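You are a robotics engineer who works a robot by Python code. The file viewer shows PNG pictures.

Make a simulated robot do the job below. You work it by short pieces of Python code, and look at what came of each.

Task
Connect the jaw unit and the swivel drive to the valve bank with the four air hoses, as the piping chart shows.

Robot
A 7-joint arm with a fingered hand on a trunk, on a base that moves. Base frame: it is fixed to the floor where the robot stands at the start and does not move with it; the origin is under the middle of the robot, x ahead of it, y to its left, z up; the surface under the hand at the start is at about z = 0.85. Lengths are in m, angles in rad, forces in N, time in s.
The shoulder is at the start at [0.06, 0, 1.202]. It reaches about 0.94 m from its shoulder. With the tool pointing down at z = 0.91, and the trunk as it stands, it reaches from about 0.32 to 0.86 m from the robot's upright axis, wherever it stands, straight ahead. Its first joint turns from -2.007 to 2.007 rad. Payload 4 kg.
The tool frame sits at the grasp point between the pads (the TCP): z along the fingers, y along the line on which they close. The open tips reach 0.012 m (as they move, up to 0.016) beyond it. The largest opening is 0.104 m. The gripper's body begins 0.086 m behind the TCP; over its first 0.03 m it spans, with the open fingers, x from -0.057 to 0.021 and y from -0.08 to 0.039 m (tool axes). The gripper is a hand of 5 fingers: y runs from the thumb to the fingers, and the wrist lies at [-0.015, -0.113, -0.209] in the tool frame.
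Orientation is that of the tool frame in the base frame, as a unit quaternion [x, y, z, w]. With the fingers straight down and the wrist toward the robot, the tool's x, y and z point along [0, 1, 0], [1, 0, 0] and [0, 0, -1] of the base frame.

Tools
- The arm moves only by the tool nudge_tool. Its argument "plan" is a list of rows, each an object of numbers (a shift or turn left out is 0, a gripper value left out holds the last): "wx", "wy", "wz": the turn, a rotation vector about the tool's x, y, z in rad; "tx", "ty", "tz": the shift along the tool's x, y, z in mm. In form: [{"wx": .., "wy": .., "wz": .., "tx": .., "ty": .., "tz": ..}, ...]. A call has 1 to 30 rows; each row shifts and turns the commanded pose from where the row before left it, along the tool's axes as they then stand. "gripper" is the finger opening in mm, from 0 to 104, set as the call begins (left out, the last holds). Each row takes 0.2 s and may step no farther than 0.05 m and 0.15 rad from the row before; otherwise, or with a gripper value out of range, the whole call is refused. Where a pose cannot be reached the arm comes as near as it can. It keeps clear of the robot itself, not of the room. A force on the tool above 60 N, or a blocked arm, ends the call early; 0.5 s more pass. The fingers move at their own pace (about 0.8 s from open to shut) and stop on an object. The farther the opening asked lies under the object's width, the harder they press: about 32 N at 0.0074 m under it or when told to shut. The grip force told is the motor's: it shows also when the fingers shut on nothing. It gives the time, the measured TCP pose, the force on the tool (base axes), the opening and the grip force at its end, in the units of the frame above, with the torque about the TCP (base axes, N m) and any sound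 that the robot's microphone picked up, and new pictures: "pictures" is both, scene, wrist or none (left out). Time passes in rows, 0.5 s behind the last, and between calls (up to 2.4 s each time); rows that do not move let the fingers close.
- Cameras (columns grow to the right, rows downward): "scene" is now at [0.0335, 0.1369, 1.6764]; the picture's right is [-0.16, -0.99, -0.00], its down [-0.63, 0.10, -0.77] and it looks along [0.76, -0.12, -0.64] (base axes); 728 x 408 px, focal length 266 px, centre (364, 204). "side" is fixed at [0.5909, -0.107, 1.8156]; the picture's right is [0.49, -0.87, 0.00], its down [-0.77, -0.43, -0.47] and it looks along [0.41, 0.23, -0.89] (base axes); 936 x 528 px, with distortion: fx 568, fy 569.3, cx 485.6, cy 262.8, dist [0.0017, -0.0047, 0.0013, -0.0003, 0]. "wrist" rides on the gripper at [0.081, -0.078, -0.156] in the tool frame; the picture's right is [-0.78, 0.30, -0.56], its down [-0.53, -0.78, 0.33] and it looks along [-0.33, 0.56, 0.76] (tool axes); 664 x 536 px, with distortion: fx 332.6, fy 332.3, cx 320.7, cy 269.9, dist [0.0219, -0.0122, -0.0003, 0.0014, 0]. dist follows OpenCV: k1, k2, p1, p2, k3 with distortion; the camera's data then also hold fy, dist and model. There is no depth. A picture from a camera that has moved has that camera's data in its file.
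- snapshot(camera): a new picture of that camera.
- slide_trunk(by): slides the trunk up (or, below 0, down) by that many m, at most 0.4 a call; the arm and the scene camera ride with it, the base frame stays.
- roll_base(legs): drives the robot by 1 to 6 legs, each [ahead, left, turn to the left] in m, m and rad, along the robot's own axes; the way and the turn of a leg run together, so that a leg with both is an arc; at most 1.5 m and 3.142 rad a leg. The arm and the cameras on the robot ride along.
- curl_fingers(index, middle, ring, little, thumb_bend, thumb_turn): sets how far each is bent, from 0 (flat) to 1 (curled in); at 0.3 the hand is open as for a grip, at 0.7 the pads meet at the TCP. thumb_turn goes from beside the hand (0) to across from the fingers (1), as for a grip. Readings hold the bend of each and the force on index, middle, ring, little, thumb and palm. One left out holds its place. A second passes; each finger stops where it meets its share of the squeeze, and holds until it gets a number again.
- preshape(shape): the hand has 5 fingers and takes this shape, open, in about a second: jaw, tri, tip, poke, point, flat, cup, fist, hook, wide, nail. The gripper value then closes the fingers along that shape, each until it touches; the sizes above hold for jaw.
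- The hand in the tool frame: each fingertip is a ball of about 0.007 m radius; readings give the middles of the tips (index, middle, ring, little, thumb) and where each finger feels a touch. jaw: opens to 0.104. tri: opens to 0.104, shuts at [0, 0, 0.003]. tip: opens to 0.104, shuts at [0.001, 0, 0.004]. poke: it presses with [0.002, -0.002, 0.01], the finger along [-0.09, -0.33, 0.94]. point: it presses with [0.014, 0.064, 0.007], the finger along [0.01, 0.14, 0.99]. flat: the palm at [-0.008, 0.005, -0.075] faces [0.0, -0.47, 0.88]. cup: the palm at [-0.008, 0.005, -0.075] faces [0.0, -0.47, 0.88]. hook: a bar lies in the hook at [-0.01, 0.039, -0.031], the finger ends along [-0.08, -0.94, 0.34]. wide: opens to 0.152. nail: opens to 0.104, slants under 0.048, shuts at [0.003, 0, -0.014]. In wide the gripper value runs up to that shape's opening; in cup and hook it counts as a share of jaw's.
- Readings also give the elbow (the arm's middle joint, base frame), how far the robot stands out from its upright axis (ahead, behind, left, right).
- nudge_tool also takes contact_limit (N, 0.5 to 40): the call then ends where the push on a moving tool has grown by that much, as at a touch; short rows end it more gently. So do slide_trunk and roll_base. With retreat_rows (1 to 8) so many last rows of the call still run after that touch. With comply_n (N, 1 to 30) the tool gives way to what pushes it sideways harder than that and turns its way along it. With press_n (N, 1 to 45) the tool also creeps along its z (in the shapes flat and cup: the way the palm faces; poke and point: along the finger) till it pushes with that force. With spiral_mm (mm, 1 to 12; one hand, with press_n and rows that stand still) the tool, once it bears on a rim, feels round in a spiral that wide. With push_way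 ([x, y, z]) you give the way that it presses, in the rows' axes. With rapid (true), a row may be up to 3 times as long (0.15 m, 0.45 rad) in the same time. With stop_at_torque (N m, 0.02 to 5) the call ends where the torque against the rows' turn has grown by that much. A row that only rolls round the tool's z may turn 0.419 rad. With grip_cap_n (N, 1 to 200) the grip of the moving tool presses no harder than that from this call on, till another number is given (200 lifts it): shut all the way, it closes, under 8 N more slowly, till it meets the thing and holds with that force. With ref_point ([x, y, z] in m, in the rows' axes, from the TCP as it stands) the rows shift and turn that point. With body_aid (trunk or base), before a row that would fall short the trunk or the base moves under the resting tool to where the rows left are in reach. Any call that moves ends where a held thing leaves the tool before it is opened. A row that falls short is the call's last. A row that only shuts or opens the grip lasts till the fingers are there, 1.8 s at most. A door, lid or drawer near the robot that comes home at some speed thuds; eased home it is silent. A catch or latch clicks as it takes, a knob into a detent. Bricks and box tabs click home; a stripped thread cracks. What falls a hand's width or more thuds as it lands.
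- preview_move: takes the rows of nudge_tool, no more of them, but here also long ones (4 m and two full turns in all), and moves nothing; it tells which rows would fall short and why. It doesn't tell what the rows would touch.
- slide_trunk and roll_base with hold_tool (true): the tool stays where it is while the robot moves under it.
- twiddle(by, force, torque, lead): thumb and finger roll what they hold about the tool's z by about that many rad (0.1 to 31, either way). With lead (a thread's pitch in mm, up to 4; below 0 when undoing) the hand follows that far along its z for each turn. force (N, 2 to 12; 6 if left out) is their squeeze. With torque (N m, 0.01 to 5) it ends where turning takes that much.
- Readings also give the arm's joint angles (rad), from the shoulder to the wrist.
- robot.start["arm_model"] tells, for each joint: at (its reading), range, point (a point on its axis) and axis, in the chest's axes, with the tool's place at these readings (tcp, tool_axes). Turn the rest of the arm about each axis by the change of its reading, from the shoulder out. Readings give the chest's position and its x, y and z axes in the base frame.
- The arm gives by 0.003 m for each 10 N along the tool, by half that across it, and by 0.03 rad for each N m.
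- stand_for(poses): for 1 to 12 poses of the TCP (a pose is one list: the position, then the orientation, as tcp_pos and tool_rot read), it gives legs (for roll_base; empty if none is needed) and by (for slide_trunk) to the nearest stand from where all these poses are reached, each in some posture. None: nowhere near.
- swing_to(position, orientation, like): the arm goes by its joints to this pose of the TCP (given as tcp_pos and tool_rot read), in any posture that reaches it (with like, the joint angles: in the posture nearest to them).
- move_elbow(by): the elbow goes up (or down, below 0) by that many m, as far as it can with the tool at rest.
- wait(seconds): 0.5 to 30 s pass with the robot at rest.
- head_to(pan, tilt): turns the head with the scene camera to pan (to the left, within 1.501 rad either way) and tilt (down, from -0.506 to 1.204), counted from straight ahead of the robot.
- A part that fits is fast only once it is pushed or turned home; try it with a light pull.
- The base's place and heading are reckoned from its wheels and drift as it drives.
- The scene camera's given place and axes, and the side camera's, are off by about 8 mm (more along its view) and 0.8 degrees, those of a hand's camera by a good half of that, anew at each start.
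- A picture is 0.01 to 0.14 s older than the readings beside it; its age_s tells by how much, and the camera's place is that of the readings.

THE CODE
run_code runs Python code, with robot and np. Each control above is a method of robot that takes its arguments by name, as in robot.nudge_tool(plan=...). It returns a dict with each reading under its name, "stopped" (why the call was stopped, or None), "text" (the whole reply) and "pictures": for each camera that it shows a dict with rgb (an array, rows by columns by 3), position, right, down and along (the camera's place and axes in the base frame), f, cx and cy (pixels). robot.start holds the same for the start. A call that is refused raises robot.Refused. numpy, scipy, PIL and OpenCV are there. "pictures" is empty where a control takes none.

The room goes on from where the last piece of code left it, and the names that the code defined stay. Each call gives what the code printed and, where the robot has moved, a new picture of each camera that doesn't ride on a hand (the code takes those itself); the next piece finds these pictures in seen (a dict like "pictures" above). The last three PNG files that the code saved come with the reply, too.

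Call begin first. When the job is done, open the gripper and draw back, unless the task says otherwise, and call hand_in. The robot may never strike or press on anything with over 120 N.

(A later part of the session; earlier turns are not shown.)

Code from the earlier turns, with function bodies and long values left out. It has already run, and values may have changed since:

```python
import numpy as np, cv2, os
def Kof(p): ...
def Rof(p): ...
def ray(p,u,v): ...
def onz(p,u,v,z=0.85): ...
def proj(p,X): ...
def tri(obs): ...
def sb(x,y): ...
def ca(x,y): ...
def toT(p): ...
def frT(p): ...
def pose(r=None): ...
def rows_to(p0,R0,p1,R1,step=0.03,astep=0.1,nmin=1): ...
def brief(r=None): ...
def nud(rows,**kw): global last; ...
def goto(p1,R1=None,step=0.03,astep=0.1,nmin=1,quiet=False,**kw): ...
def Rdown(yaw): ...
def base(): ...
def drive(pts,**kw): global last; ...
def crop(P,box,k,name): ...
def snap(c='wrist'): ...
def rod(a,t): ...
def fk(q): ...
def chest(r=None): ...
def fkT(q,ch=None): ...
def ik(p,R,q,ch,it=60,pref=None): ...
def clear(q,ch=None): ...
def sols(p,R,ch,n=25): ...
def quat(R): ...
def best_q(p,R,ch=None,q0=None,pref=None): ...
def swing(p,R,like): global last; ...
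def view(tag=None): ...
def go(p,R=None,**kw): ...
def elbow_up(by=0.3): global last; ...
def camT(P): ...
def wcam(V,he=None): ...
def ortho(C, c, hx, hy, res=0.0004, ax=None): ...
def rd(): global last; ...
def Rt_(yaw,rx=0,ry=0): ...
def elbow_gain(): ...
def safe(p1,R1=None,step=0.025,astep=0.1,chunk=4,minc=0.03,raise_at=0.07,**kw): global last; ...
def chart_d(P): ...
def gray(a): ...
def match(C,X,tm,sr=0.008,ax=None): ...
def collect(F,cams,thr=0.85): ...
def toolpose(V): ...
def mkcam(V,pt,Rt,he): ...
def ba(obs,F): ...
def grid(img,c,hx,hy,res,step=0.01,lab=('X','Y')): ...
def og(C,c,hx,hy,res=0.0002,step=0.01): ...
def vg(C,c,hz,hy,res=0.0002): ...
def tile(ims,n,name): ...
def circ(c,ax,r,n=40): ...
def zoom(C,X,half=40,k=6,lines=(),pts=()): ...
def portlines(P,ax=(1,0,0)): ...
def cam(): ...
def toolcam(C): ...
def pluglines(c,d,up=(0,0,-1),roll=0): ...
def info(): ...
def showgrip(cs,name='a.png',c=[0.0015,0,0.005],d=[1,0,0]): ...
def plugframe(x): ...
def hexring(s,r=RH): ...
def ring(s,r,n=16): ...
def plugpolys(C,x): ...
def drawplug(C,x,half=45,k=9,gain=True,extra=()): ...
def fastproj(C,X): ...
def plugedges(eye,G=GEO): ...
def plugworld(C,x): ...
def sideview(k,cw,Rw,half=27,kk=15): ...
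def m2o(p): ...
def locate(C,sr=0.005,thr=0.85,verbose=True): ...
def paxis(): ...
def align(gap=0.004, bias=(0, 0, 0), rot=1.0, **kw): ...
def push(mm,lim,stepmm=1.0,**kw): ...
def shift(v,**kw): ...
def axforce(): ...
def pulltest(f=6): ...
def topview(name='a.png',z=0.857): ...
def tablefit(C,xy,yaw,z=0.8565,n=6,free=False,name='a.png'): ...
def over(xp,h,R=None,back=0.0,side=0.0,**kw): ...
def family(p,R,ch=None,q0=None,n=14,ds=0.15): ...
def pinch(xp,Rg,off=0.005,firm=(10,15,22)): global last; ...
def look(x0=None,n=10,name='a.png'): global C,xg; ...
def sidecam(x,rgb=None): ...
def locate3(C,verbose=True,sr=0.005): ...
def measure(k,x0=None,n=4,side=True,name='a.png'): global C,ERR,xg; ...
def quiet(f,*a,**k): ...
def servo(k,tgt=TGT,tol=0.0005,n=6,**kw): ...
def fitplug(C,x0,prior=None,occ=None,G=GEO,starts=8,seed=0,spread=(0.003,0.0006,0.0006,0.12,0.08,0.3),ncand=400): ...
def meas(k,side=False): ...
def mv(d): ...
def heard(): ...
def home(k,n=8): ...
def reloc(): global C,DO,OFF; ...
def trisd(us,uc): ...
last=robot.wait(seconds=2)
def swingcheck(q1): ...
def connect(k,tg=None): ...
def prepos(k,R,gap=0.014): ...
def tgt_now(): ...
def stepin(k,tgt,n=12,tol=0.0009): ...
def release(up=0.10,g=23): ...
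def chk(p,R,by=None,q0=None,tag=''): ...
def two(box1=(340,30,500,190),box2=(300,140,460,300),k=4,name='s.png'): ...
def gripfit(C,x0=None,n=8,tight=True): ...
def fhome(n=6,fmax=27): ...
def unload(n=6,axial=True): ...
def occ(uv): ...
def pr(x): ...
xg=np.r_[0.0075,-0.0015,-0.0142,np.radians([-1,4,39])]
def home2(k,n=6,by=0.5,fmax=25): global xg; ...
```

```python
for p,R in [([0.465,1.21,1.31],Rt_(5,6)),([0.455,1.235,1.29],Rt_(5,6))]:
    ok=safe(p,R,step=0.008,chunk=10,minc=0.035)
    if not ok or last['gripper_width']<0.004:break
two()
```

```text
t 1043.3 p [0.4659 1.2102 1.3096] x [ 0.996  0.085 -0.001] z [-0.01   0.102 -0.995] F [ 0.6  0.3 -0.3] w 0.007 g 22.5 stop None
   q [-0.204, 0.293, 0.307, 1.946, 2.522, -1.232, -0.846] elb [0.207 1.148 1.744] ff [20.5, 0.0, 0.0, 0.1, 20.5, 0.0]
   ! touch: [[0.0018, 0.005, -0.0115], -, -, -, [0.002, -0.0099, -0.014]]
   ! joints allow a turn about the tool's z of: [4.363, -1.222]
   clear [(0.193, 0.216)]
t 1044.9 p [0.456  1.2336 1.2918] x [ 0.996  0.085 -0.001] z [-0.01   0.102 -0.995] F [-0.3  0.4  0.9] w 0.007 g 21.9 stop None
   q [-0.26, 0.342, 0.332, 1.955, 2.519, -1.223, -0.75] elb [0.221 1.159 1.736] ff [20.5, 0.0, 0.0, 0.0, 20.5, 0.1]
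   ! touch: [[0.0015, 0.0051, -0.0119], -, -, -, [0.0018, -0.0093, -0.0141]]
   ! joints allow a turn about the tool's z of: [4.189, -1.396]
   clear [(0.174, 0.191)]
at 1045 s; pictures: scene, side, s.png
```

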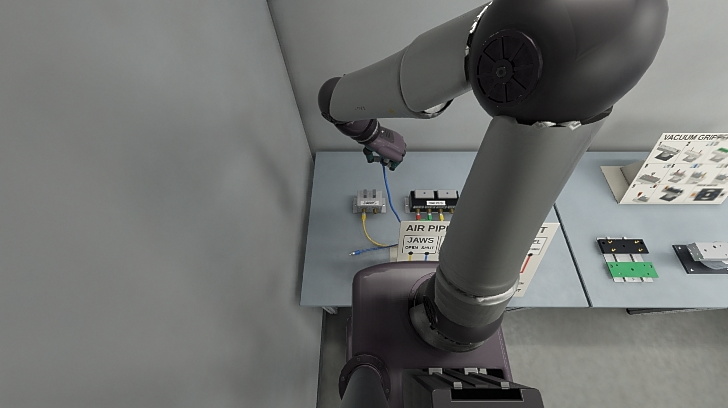

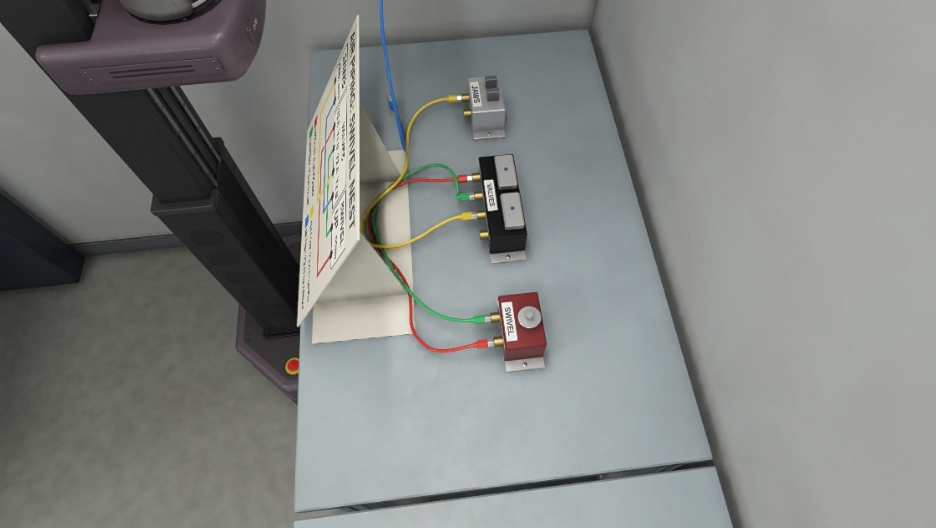

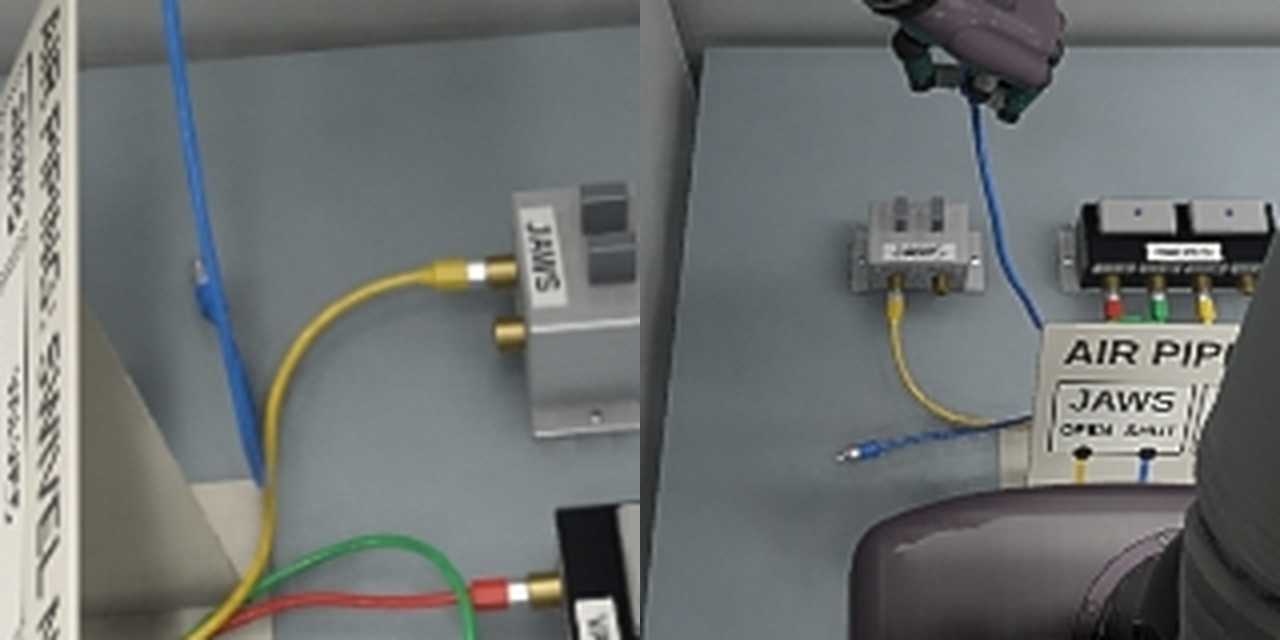

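```python
for p,R in [([0.45,1.27,1.42],Rt_(10,10)),([0.45,1.33,1.52],Rt_(15,14)),([0.47,1.38,1.54],Rt_(15,17)),([0.505,1.44,1.52],Rt_(15,22))]:
    ok=safe(p,R,step=0.009,chunk=15,minc=0.035)
    if not ok:break
robot.wait(seconds=2);rd()
if ok:
  for p,R in [([0.505,1.44,1.497],Rt_(15,22)),([0.505,1.39,1.487],Rt_(15,19)),([0.505,1.35,1.470],Rt_(14,16)),([0.505,1.33,1.45],Rt_(12,14))]:
    ok=safe(p,R,step=0.008,chunk=15,minc=0.035)
    if not ok or last['gripper_width']<0.004:break
two()
```

```text
t 1048.3 p [0.4487 1.2701 1.4198] x [0.984 0.175 0.007] z [-0.022  0.167 -0.986] F [-0.2 -0.4 -0.3] w 0.007 g 22.4 stop None
   q [-0.243, 0.14, 0.398, 1.761, 2.66, -1.487, -1.011] elb [0.156 1.139 1.758] ff [20.5, 0.0, 0.1, 0.0, 20.3, 0.1]
   ! touch: [[0.0021, 0.0052, -0.0128], -, -, -, [0.0023, -0.008, -0.0141]]
   ! joints allow a turn about the tool's z of: [4.189, -1.222]
   clear [(0.247, 0.171)]
t 1051.5 p [0.4533 1.3315 1.5174] x [ 0.965  0.262 -0.007] z [-0.071  0.236 -0.969] F [-0.4  0.4  0. ] w 0.007 g 22.0 stop None
   q [-0.295, 0.171, 0.456, 1.426, 2.712, -1.744, -1.129] elb [0.164 1.145 1.75 ] ff [20.5, 0.1, 0.0, 0.0, 20.3, 0.1]
   ! touch: [[0.0013, 0.005, -0.0123], -, -, -, [0.0025, -0.0093, -0.0144]]
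   ! joints allow a turn about the tool's z of: [0.524, -1.571]
   clear [(0.247, 0.131)]
t 1053.5 p [0.4674 1.3802 1.5417] x [0.967 0.255 0.001] z [-0.072  0.277 -0.958] F [ 1.  -0.5 -0.5] w 0.007 g 21.9 stop None
   q [-0.37, 0.293, 0.487, 1.216, 2.695, -1.841, -1.065] elb [0.202 1.163 1.743] ff [20.4, 0.0, 0.0, 0.1, 20.4, 0.0]
   ! touch: [[0.0009, 0.0054, -0.0117], -, -, -, [0.0025, -0.0089, -0.0137]]
   ! joints allow a turn about the tool's z of: [0.349, -1.047]
   clear [(0.247, 0.092)]
t 1055.9 p [0.504  1.4382 1.5215] x [0.965 0.261 0.006] z [-0.093  0.367 -0.926] F [-0.2 -0.7 -0.5] w 0.007 g 22.9 stop None
   q [-0.428, 0.471, 0.506, 1.038, 2.695, -1.815, -1.019] elb [0.252 1.194 1.718] ff [20.6, 0.0, 0.0, 0.0, 20.4, 0.0]
   ! touch: [[0.0012, 0.005, -0.0116], -, -, -, [0.0016, -0.0088, -0.0132]]
   ! joints allow a turn about the tool's z of: [0.175, -1.222]
   clear [(0.247, 0.055)]
t 1059.9 p [0.5064 1.4405 1.4952] x [ 0.965  0.262 -0.003] z [-0.102  0.366 -0.925] F [ 0.4 -0.4 -0.7] w 0.007 g 21.6 stop None
   q [-0.417, 0.483, 0.511, 1.1, 2.698, -1.756, -1.0] elb [0.255 1.197 1.719] ff [20.5, 0.0, 0.0, 0.1, 20.2, 0.0]
   ! touch: [[0.0002, 0.0048, -0.0121], -, -, -, [0.0023, -0.0087, -0.0146]]
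   ! joints allow a turn about the tool's z of: [0.349, -1.222]
   clear [(0.248, 0.052)]
t 1061.8 p [0.503  1.3909 1.4873] x [0.967 0.255 0.001] z [-0.081  0.311 -0.947] F [-0.6  0.5 -0.1] w 0.007 g 21.7 stop None
   q [-0.368, 0.387, 0.454, 1.244, 2.697, -1.705, -1.056] elb [0.23  1.173 1.732] ff [20.5, 0.0, 0.0, 0.0, 20.3, 0.1]
   ! touch: [[0.0003, 0.0046, -0.0124], -, -, -, [0.0017, -0.0087, -0.0141]]
   ! joints allow a turn about the tool's z of: [0.524, -1.047]
   clear [(0.247, 0.088)]
t 1063.6 p [0.5051 1.3497 1.4712] x [ 0.971  0.238 -0.005] z [-0.069  0.264 -0.962] F [-0.6 -0.7 -1.3] w 0.007 g 21.9 stop None
   q [-0.307, 0.337, 0.435, 1.361, 2.679, -1.651, -1.084] elb [0.216 1.164 1.738] ff [20.4, 0.0, 0.0, 0.0, 20.3, 0.1]
   ! touch: [[0.0017, 0.0049, -0.0119], -, -, -, [0.0021, -0.0084, -0.0138]]
   ! joints allow a turn about the tool's z of: [0.698, -1.047]
   clear [(0.247, 0.117)]
t 1064.9 p [0.5062 1.3302 1.4497] x [0.979 0.205 0.001] z [-0.05   0.242 -0.969] F [-0.4 -0.1 -0.8] w 0.007 g 22.9 stop None
   q [-0.286, 0.323, 0.419, 1.443, 2.663, -1.595, -1.052] elb [0.214 1.159 1.737] ff [20.4, 0.0, 0.1, 0.0, 20.3, 0.0]
   ! touch: [[0.0014, 0.0054, -0.0119], -, -, -, [0.0018, -0.0091, -0.0139]]
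   ! joints allow a turn about the tool's z of: [0.873, -1.047]
   clear [(0.247, 0.13)]
at 1065 s; pictures: scene, side, s.png
```

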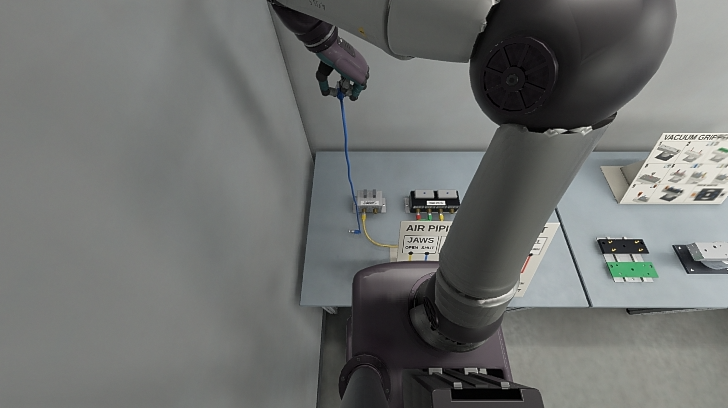

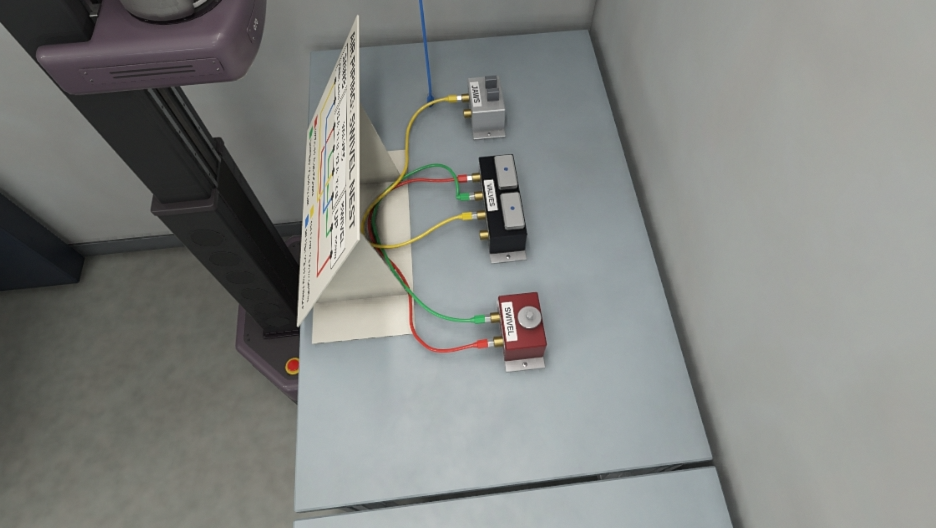

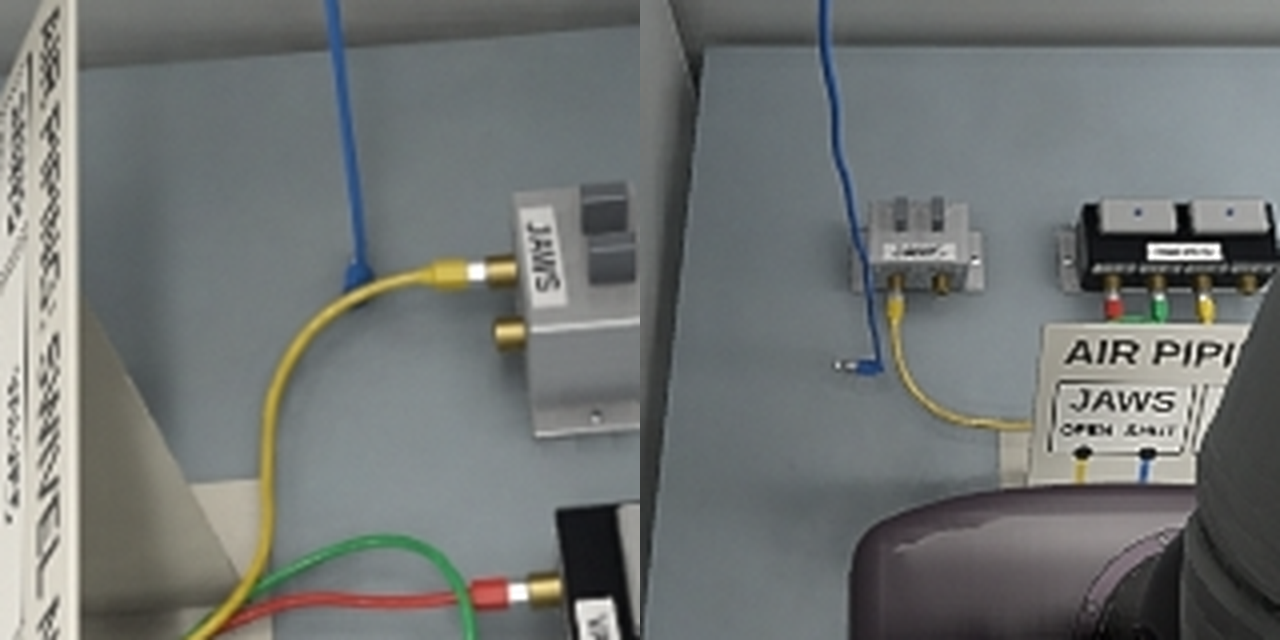

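```python
for p,R in [([0.50,1.35,1.515],Rt_(14,16)),([0.495,1.447,1.515],Rt_(15,23))]:
    ok=safe(p,R,step=0.006,chunk=15,minc=0.035)
    if not ok:break
robot.wait(seconds=4);rd()
if ok:
  for p,R in [([0.495,1.447,1.495],Rt_(15,23)),([0.495,1.405,1.486],Rt_(15,20)),([0.495,1.392,1.468],Rt_(14,19)),([0.493,1.385,1.445],Rt_(12,18))]:
    ok=safe(p,R,step=0.005,chunk=15,minc=0.035)
    if not ok or last['gripper_width']<0.004:break
two()
```

```text
t 1069.4 p [0.4995 1.3498 1.5148] x [0.969 0.248 0.002] z [-0.066  0.266 -0.962] F [-0.3  0.6 -0.8] w 0.0068 g 21.7 stop None
   q [-0.307, 0.312, 0.452, 1.269, 2.676, -1.752, -1.122] elb [0.206 1.163 1.74 ] ff [20.3, 0.1, 0.0, 0.0, 20.2, 0.0]
   ! touch: [[0.0005, 0.0054, -0.012], -, -, -, [0.0014, -0.0083, -0.0145]]
   ! joints allow a turn about the tool's z of: [0.349, -0.873]
   clear [(0.247, 0.118)]
t 1074.0 p [0.4954 1.4486 1.5155] x [0.968 0.252 0.003] z [-0.096  0.376 -0.922] F [-0.   0.1 -0.5] w 0.0068 g 22.4 stop None
   q [-0.442, 0.468, 0.513, 1.059, 2.71, -1.801, -0.981] elb [0.248 1.198 1.717] ff [20.5, 0.0, 0.0, 0.1, 20.0, 0.0]
   ! touch: [[0.0011, 0.0046, -0.0107], -, -, -, [0.002, -0.0096, -0.0139]]
   ! joints allow a turn about the tool's z of: [0.349, -1.222]
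   clear [(0.247, 0.085), (0.246, 0.047)]
t 1080.0 p [0.4952 1.4476 1.4937] x [0.965 0.261 0.003] z [-0.099  0.375 -0.922] F [-0.4 -0.8 -0.6] w 0.0068 g 21.6 stop None
   q [-0.424, 0.464, 0.517, 1.127, 2.712, -1.74, -0.976] elb [0.25  1.194 1.718] ff [20.1, 0.0, 0.1, 0.0, 19.9, 0.0]
   ! touch: [[0.0006, 0.0051, -0.0126], -, -, -, [0.0016, -0.0085, -0.0144]]
   ! joints allow a turn about the tool's z of: [0.349, -1.222]
   clear [(0.246, 0.049)]
t 1082.3 p [0.4948 1.4048 1.4871] x [ 0.966  0.26  -0.002] z [-0.092  0.336 -0.937] F [ 0.5 -0.3  0.1] w 0.0073 g 22.1 stop None
   q [-0.374, 0.384, 0.473, 1.25, 2.723, -1.698, -1.035] elb [0.228 1.175 1.734] ff [20.5, 0.0, 0.0, 0.0, 20.2, 0.0]
   ! touch: [[0.0023, 0.004, -0.0117], -, -, -, [0.0014, -0.0095, -0.0147]]
   ! joints allow a turn about the tool's z of: [0.524, -1.047]
   clear [(0.246, 0.081)]
t 1083.8 p [0.4962 1.3906 1.4675] x [ 0.971  0.239 -0.004] z [-0.081  0.312 -0.947] F [ 0.6 -0.9 -0.4] w 0.0073 g 22.1 stop None
   q [-0.358, 0.377, 0.463, 1.319, 2.709, -1.653, -1.012] elb [0.227 1.175 1.732] ff [20.5, 0.0, 0.0, 0.0, 20.3, 0.1]
   ! touch: [[0.0018, 0.0054, -0.0124], -, -, -, [0.0012, -0.0086, -0.0138]]
   ! joints allow a turn about the tool's z of: [0.698, -1.047]
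   clear [(0.246, 0.088)]
t 1085.3 p [0.4907 1.3852 1.4445] x [ 0.977  0.212 -0.   ] z [-0.066  0.304 -0.951] F [-0.3 -0.2 -0.1] w 0.0073 g 21.7 stop None
   q [-0.354, 0.37, 0.459, 1.389, 2.707, -1.604, -0.963] elb [0.223 1.173 1.735] ff [20.6, 0.0, 0.1, 0.0, 20.4, 0.0]
   ! touch: [[0.0023, 0.0052, -0.0121], -, -, -, [0.0021, -0.0088, -0.0139]]
   ! joints allow a turn about the tool's z of: [0.873, -1.222]
   clear [(0.246, 0.091)]
at 1085 s; pictures: scene, side, s.png
```

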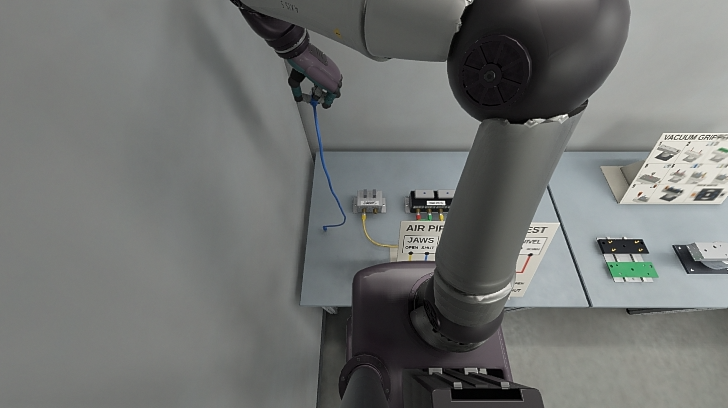

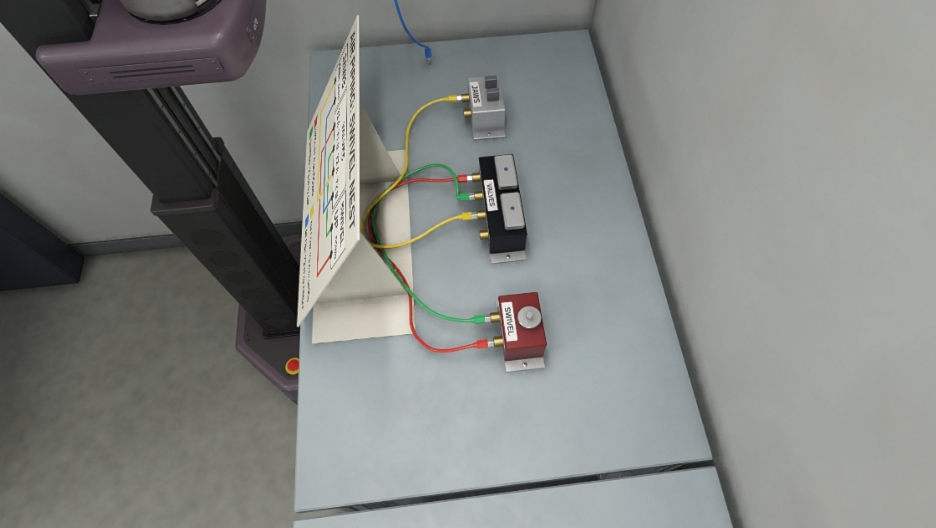

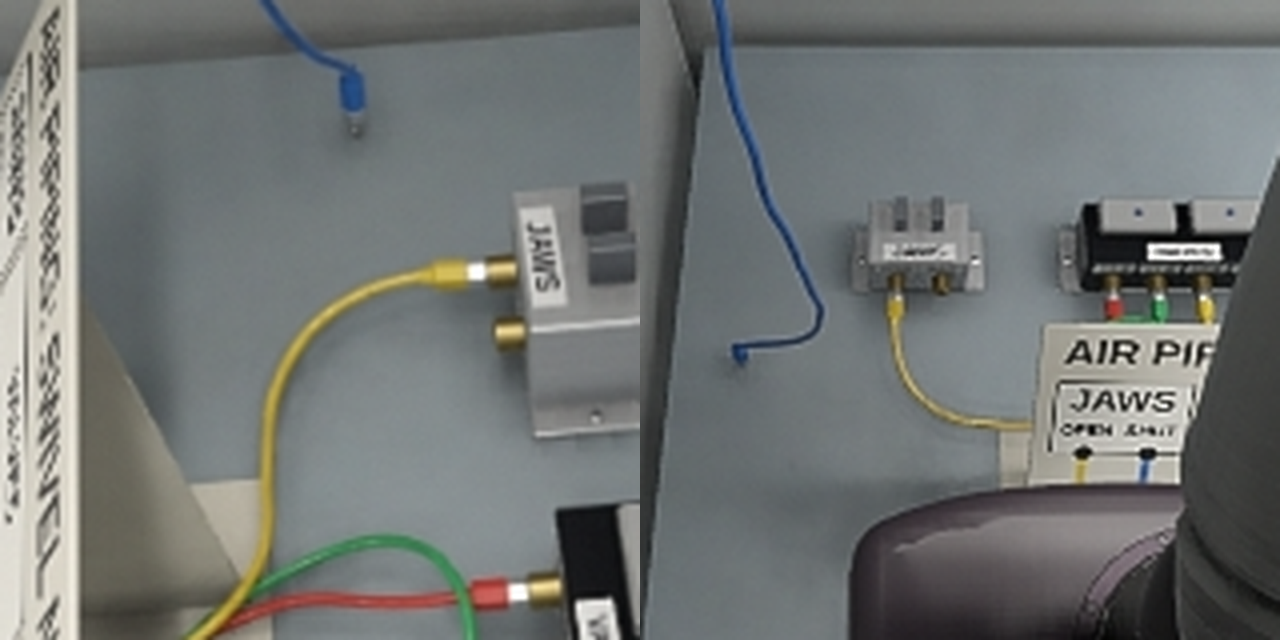

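```python
ims=[]
for p,R in [([0.49,1.33,1.43],Rt_(12,15)),([0.49,1.29,1.415],Rt_(10,13)),([0.485,1.25,1.39],Rt_(10,10)),([0.48,1.21,1.36],Rt_(8,8))]:
    ok=safe(p,R,step=0.006,chunk=15,minc=0.035)
    ims.append(np.array(crop(snap('scene'),(305,190,405,270),4,'c.png')))
    if not ok or last['gripper_width']<0.004:break
tile(ims,4,'c.png');two()
```

```text
t 1087.8 p [0.492  1.3309 1.4284] x [0.978 0.208 0.003] z [-0.051  0.253 -0.966] F [-0.4  0.9 -0.3] w 0.0073 g 22.5 stop None
   q [-0.274, 0.298, 0.433, 1.532, 2.677, -1.529, -1.019] elb [0.209 1.157 1.74 ] ff [20.8, 0.0, 0.0, 0.0, 20.7, 0.1]
   ! touch: [[0.0017, 0.0052, -0.0118], -, -, -, [0.0026, -0.0091, -0.0144]]
   ! joints allow a turn about the tool's z of: [4.014, -1.047]
   clear [(0.247, 0.133)]
t 1089.7 p [0.491  1.2892 1.4176] x [0.985 0.17  0.001] z [-0.037  0.221 -0.975] F [-0.1 -0.3  1.2] w 0.0073 g 22.4 stop None
   q [-0.222, 0.257, 0.407, 1.621, 2.663, -1.489, -1.033] elb [0.193 1.15  1.745] ff [20.8, 0.0, 0.0, 0.0, 20.8, 0.0]
   ! touch: [[0.002, 0.0058, -0.0119], -, -, -, [0.0011, -0.0091, -0.0144]]
   ! joints allow a turn about the tool's z of: [4.189, -1.047]
   clear [(0.247, 0.163)]
t 1092.0 p [0.4853 1.2515 1.3895] x [ 0.984  0.176 -0.002] z [-0.033  0.177 -0.984] F [ 1.3  0.4 -0.4] w 0.0073 g 22.1 stop None
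   q [-0.18, 0.23, 0.382, 1.745, 2.618, -1.396, -1.044] elb [0.187 1.141 1.747] ff [20.8, 0.1, 0.1, 0.0, 20.7, 0.0]
   ! touch: [[0.0015, 0.0053, -0.0113], -, -, -, [0.0017, -0.0083, -0.013]]
   ! joints allow a turn about the tool's z of: [4.189, -1.222]
   clear [(0.247, 0.191)]
t 1094.2 p [0.4774 1.209  1.3596] x [0.99  0.14  0.006] z [-0.014  0.143 -0.99 ] F [ 0.1 -0.1 -0.7] w 0.0073 g 22.5 stop None
   q [-0.133, 0.211, 0.346, 1.869, 2.573, -1.297, -1.021] elb [0.18  1.135 1.749] ff [20.8, 0.0, 0.0, 0.0, 20.8, 0.0]
   ! touch: [[0.0021, 0.0048, -0.0122], -, -, -, [0.0023, -0.009, -0.0133]]
   ! joints allow a turn about the tool's z of: [4.363, -1.222]
   clear [(0.239, 0.225)]
at 1094 s; pictures: scene, side, c.png, s.png
```

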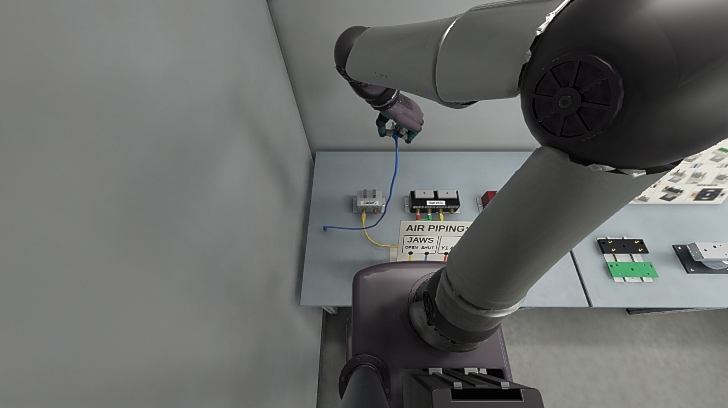

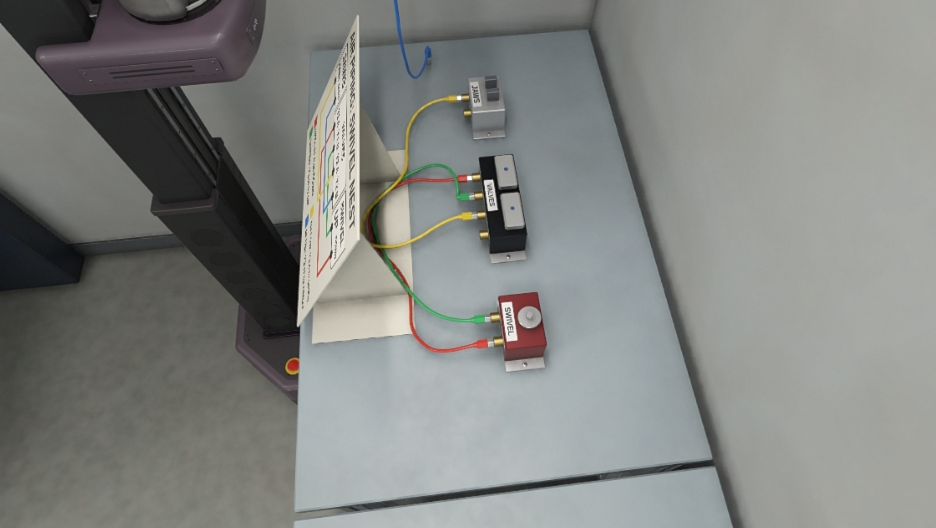

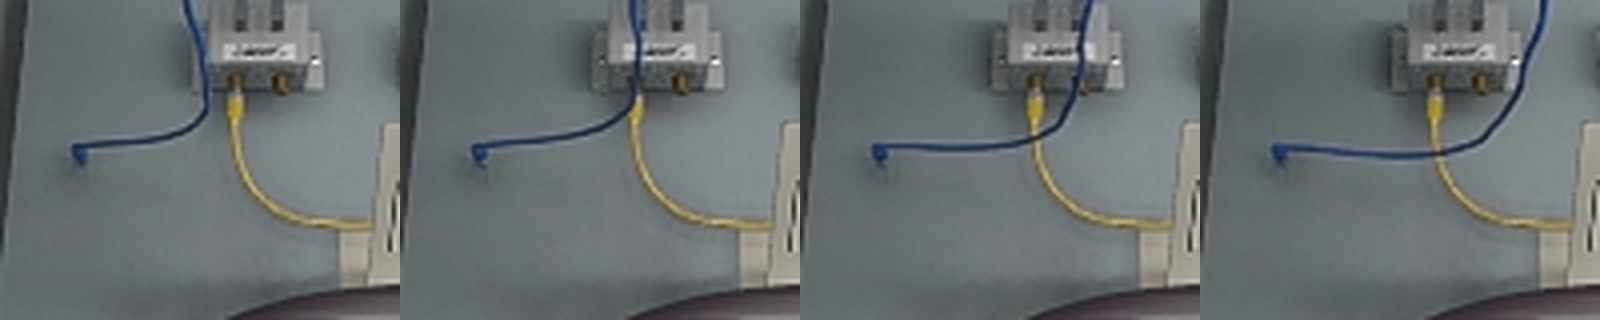

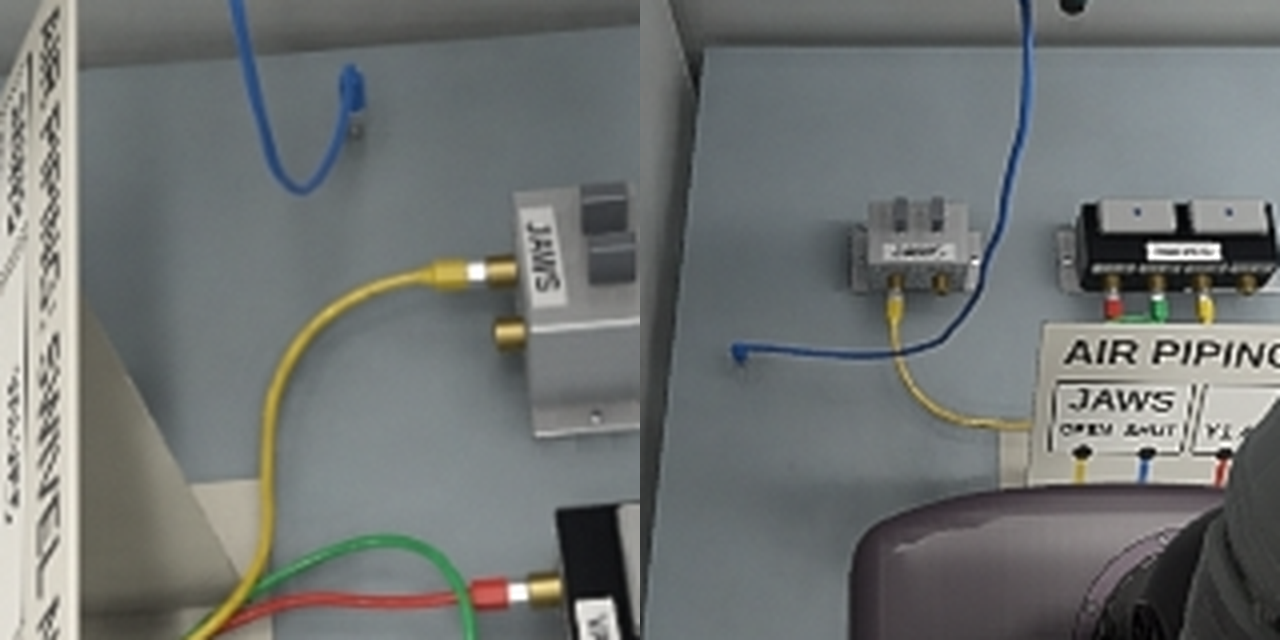

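```python
ims=[]
for p,R in [([0.48,1.16,1.33],Rt_(6,7)),([0.48,1.12,1.30],Rt_(4,6)),([0.48,1.08,1.275],Rt_(2,6))]:
    ok=safe(p,R,step=0.006,chunk=15,minc=0.035)
    ims.append(np.array(crop(snap('scene'),(305,190,405,270),4,'c.png')))
    if not ok or last['gripper_width']<0.004:break
tile(ims,3,'c.png');two()
```

```text
t 1096.7 p [0.4809 1.1597 1.3298] x [ 0.995  0.099 -0.005] z [-0.016  0.113 -0.994] F [-0.   0.3 -0.2] w 0.0073 g 22.3 stop None
   q [-0.072, 0.239, 0.291, 1.937, 2.515, -1.206, -1.019] elb [0.19  1.134 1.746] ff [20.9, 0.0, 0.1, 0.0, 20.7, 0.1]
   ! touch: [[0.0025, 0.0049, -0.0125], -, -, -, [0.0021, -0.0084, -0.0137]]
   ! joints allow a turn about the tool's z of: [4.363, -1.047]
   clear [(0.217, 0.231)]
t 1099.2 p [0.478  1.1209 1.3009] x [ 0.998  0.07  -0.002] z [-0.009  0.102 -0.995] F [ 0.5  0.  -0.2] w 0.0073 g 21.9 stop None
   q [-0.016, 0.269, 0.246, 2.004, 2.457, -1.096, -1.002] elb [0.201 1.133 1.744] ff [20.8, 0.1, 0.0, 0.1, 20.7, 0.0]
   ! touch: [[0.0022, 0.005, -0.0122], -, -, -, [0.0027, -0.0092, -0.014]]
   ! joints allow a turn about the tool's z of: [4.538, -1.047]
   clear [(0.192, 0.232)]
t 1101.5 p [0.4813 1.0777 1.2733] x [ 0.999  0.039 -0.001] z [-0.006  0.108 -0.994] F [-0.9 -0.4 -0.2] w 0.0073 g 21.8 stop None
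   q [0.054, 0.318, 0.192, 2.039, 2.405, -0.986, -1.007] elb [0.217 1.12  1.741] ff [20.7, 0.0, 0.0, 0.0, 20.7, 0.1]
   ! touch: [[0.002, 0.0046, -0.0115], -, -, -, [0.0022, -0.0091, -0.0139]]
   ! joints allow a turn about the tool's z of: [4.538, -1.047]
   clear [(0.172, 0.228)]
at 1102 s; pictures: scene, side, c.png, s.png
```

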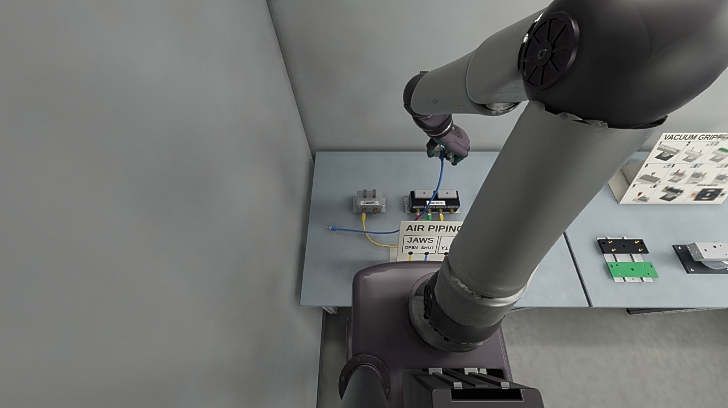

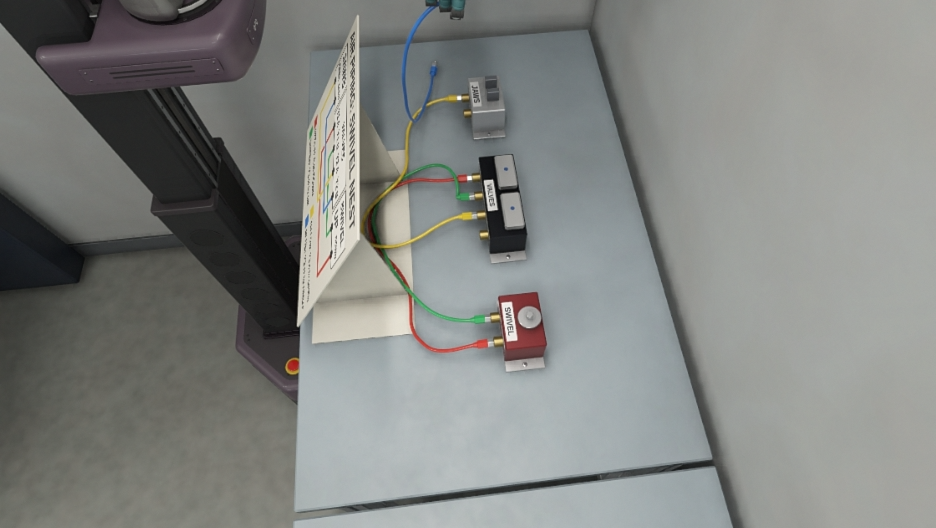

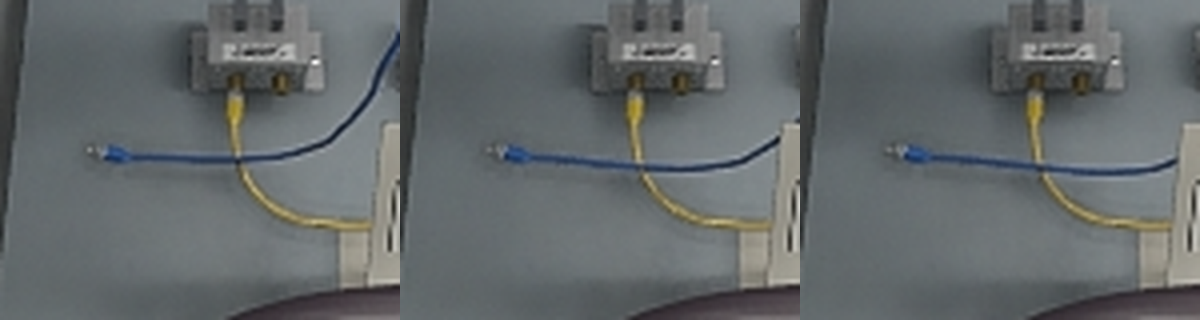

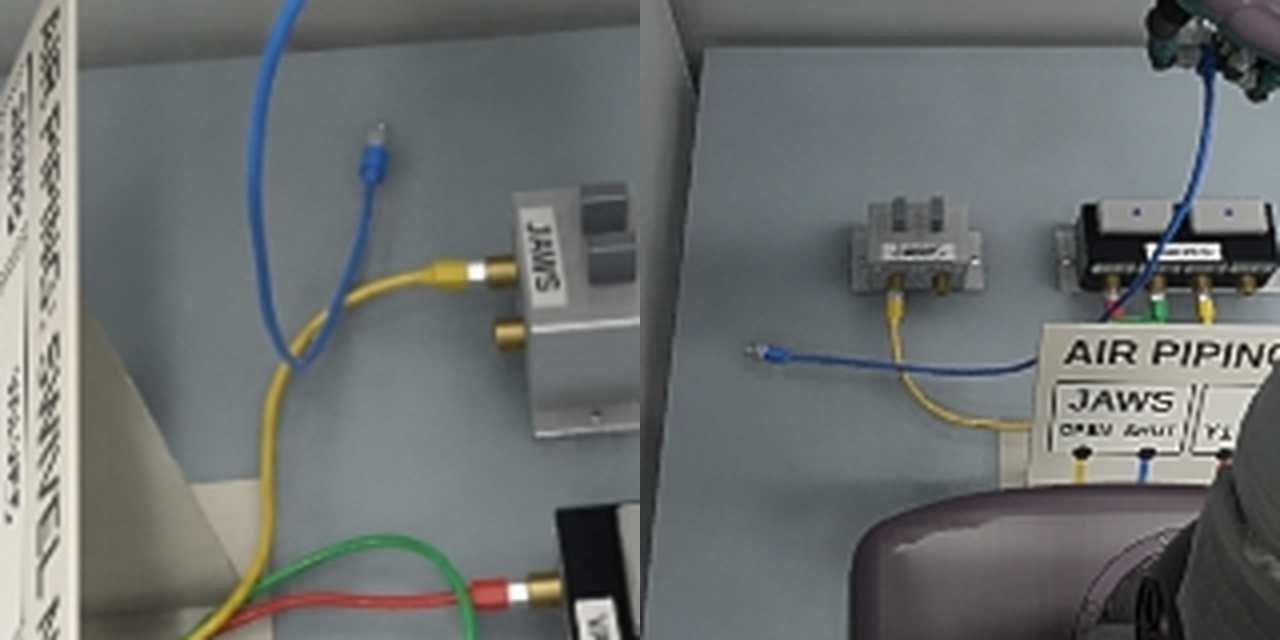

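```python
for p,R in [([0.48,0.98,1.18],Rt_(0,10)),([0.475,0.905,1.08],Rt_(0,15)),([0.468,0.885,1.0],Rt_(0,18)),([0.457,0.915,0.94],Rt_(0,18))]:
    ok=safe(p,R,step=0.012,chunk=4,minc=0.035)
    if not ok or last['gripper_width']<0.004:break
look(xg)
two((340,30,540,270),(300,100,500,340),3)
```

```text
t 1106.1 p [0.4808 0.9799 1.1792] x [ 1.     0.003 -0.   ] z [-0.001  0.168 -0.986] F [-0.1 -0.   0.2] w 0.0073 g 21.9 stop None
   q [0.215, 0.555, 0.023, 2.047, 2.251, -0.634, -1.021] elb [0.286 1.086 1.705] ff [20.2, 0.0, 0.0, 0.0, 20.1, 0.0]
   ! touch: [[0.002, 0.0047, -0.0121], -, -, -, [0.0027, -0.0087, -0.0149]]
   ! joints allow a turn about the tool's z of: [4.887, -0.524]
   clear [(0.152, 0.226), (0.132, 0.227), (0.117, 0.226)]
t 1110.1 p [0.4752 0.9045 1.0799] x [ 1.    -0.004  0.001] z [ 0.002  0.255 -0.967] F [ 0.5 -0.4 -0.3] w 0.0073 g 21.8 stop None
   q [0.387, 0.848, -0.061, 1.92, 2.149, -0.365, -1.065] elb [0.351 1.031 1.641] ff [20.1, 0.0, 0.0, 0.0, 20.1, 0.1]
   ! touch: [[0.0021, 0.0054, -0.012], -, -, -, [0.0023, -0.0087, -0.0141]]
   ! joints allow a turn about the tool's z of: [5.061, -3.142]
   clear [(0.105, 0.228), (0.099, 0.23), (0.095, 0.231)]
t 1113.0 p [0.4688 0.8842 1.0006] x [ 1.    -0.004 -0.002] z [-0.001  0.312 -0.95 ] F [-1.1  0.5  0.6] w 0.0072 g 21.9 stop None
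   q [0.433, 1.08, -0.103, 1.794, 2.093, -0.23, -1.03] elb [0.385 0.996 1.568] ff [20.8, 0.0, 0.0, 0.0, 20.8, 0.0]
   ! touch: [[0.0008, 0.0042, -0.0111], -, -, -, [0.0026, -0.009, -0.0144]]
   ! joints allow a turn about the tool's z of: [5.236, -3.142]
   clear [(0.086, 0.236), (0.082, 0.236)]
t 1116.0 p [0.458  0.9163 0.9402] x [ 1.     0.006 -0.001] z [-0.002  0.307 -0.952] F [ 0.1 -0.5  0.7] w 0.0067 g 22.2 stop None
   q [0.161, 1.285, -0.33, 1.78, 2.084, -0.005, -0.768] elb [0.437 1.074 1.505] ff [20.1, 0.0, 0.0, 0.0, 20.0, 0.0]
   ! touch: [[0.0011, 0.0044, -0.0112], -, -, -, [0.0024, -0.0086, -0.0138]]
   ! joints allow a turn about the tool's z of: [5.236, -2.094]
   clear [(0.072, 0.244), (0.066, 0.249)]
  fit -120.4 [  6.6  -2.7 -13.7] [ 0.5  7.  41.3] tip [ 32.4  -2.5 -16.8]
  fit -120.4 [  6.6  -2.7 -13.7] [ 0.5  7.  41.3] tip [ 32.4  -2.5 -16.8]
  fit -120.4 [  6.6  -2.7 -13.7] [ 0.5  7.  41.3] tip [ 32.4  -2.5 -16.8]
at 1117 s; pictures: scene, side, a.png, s.png
```

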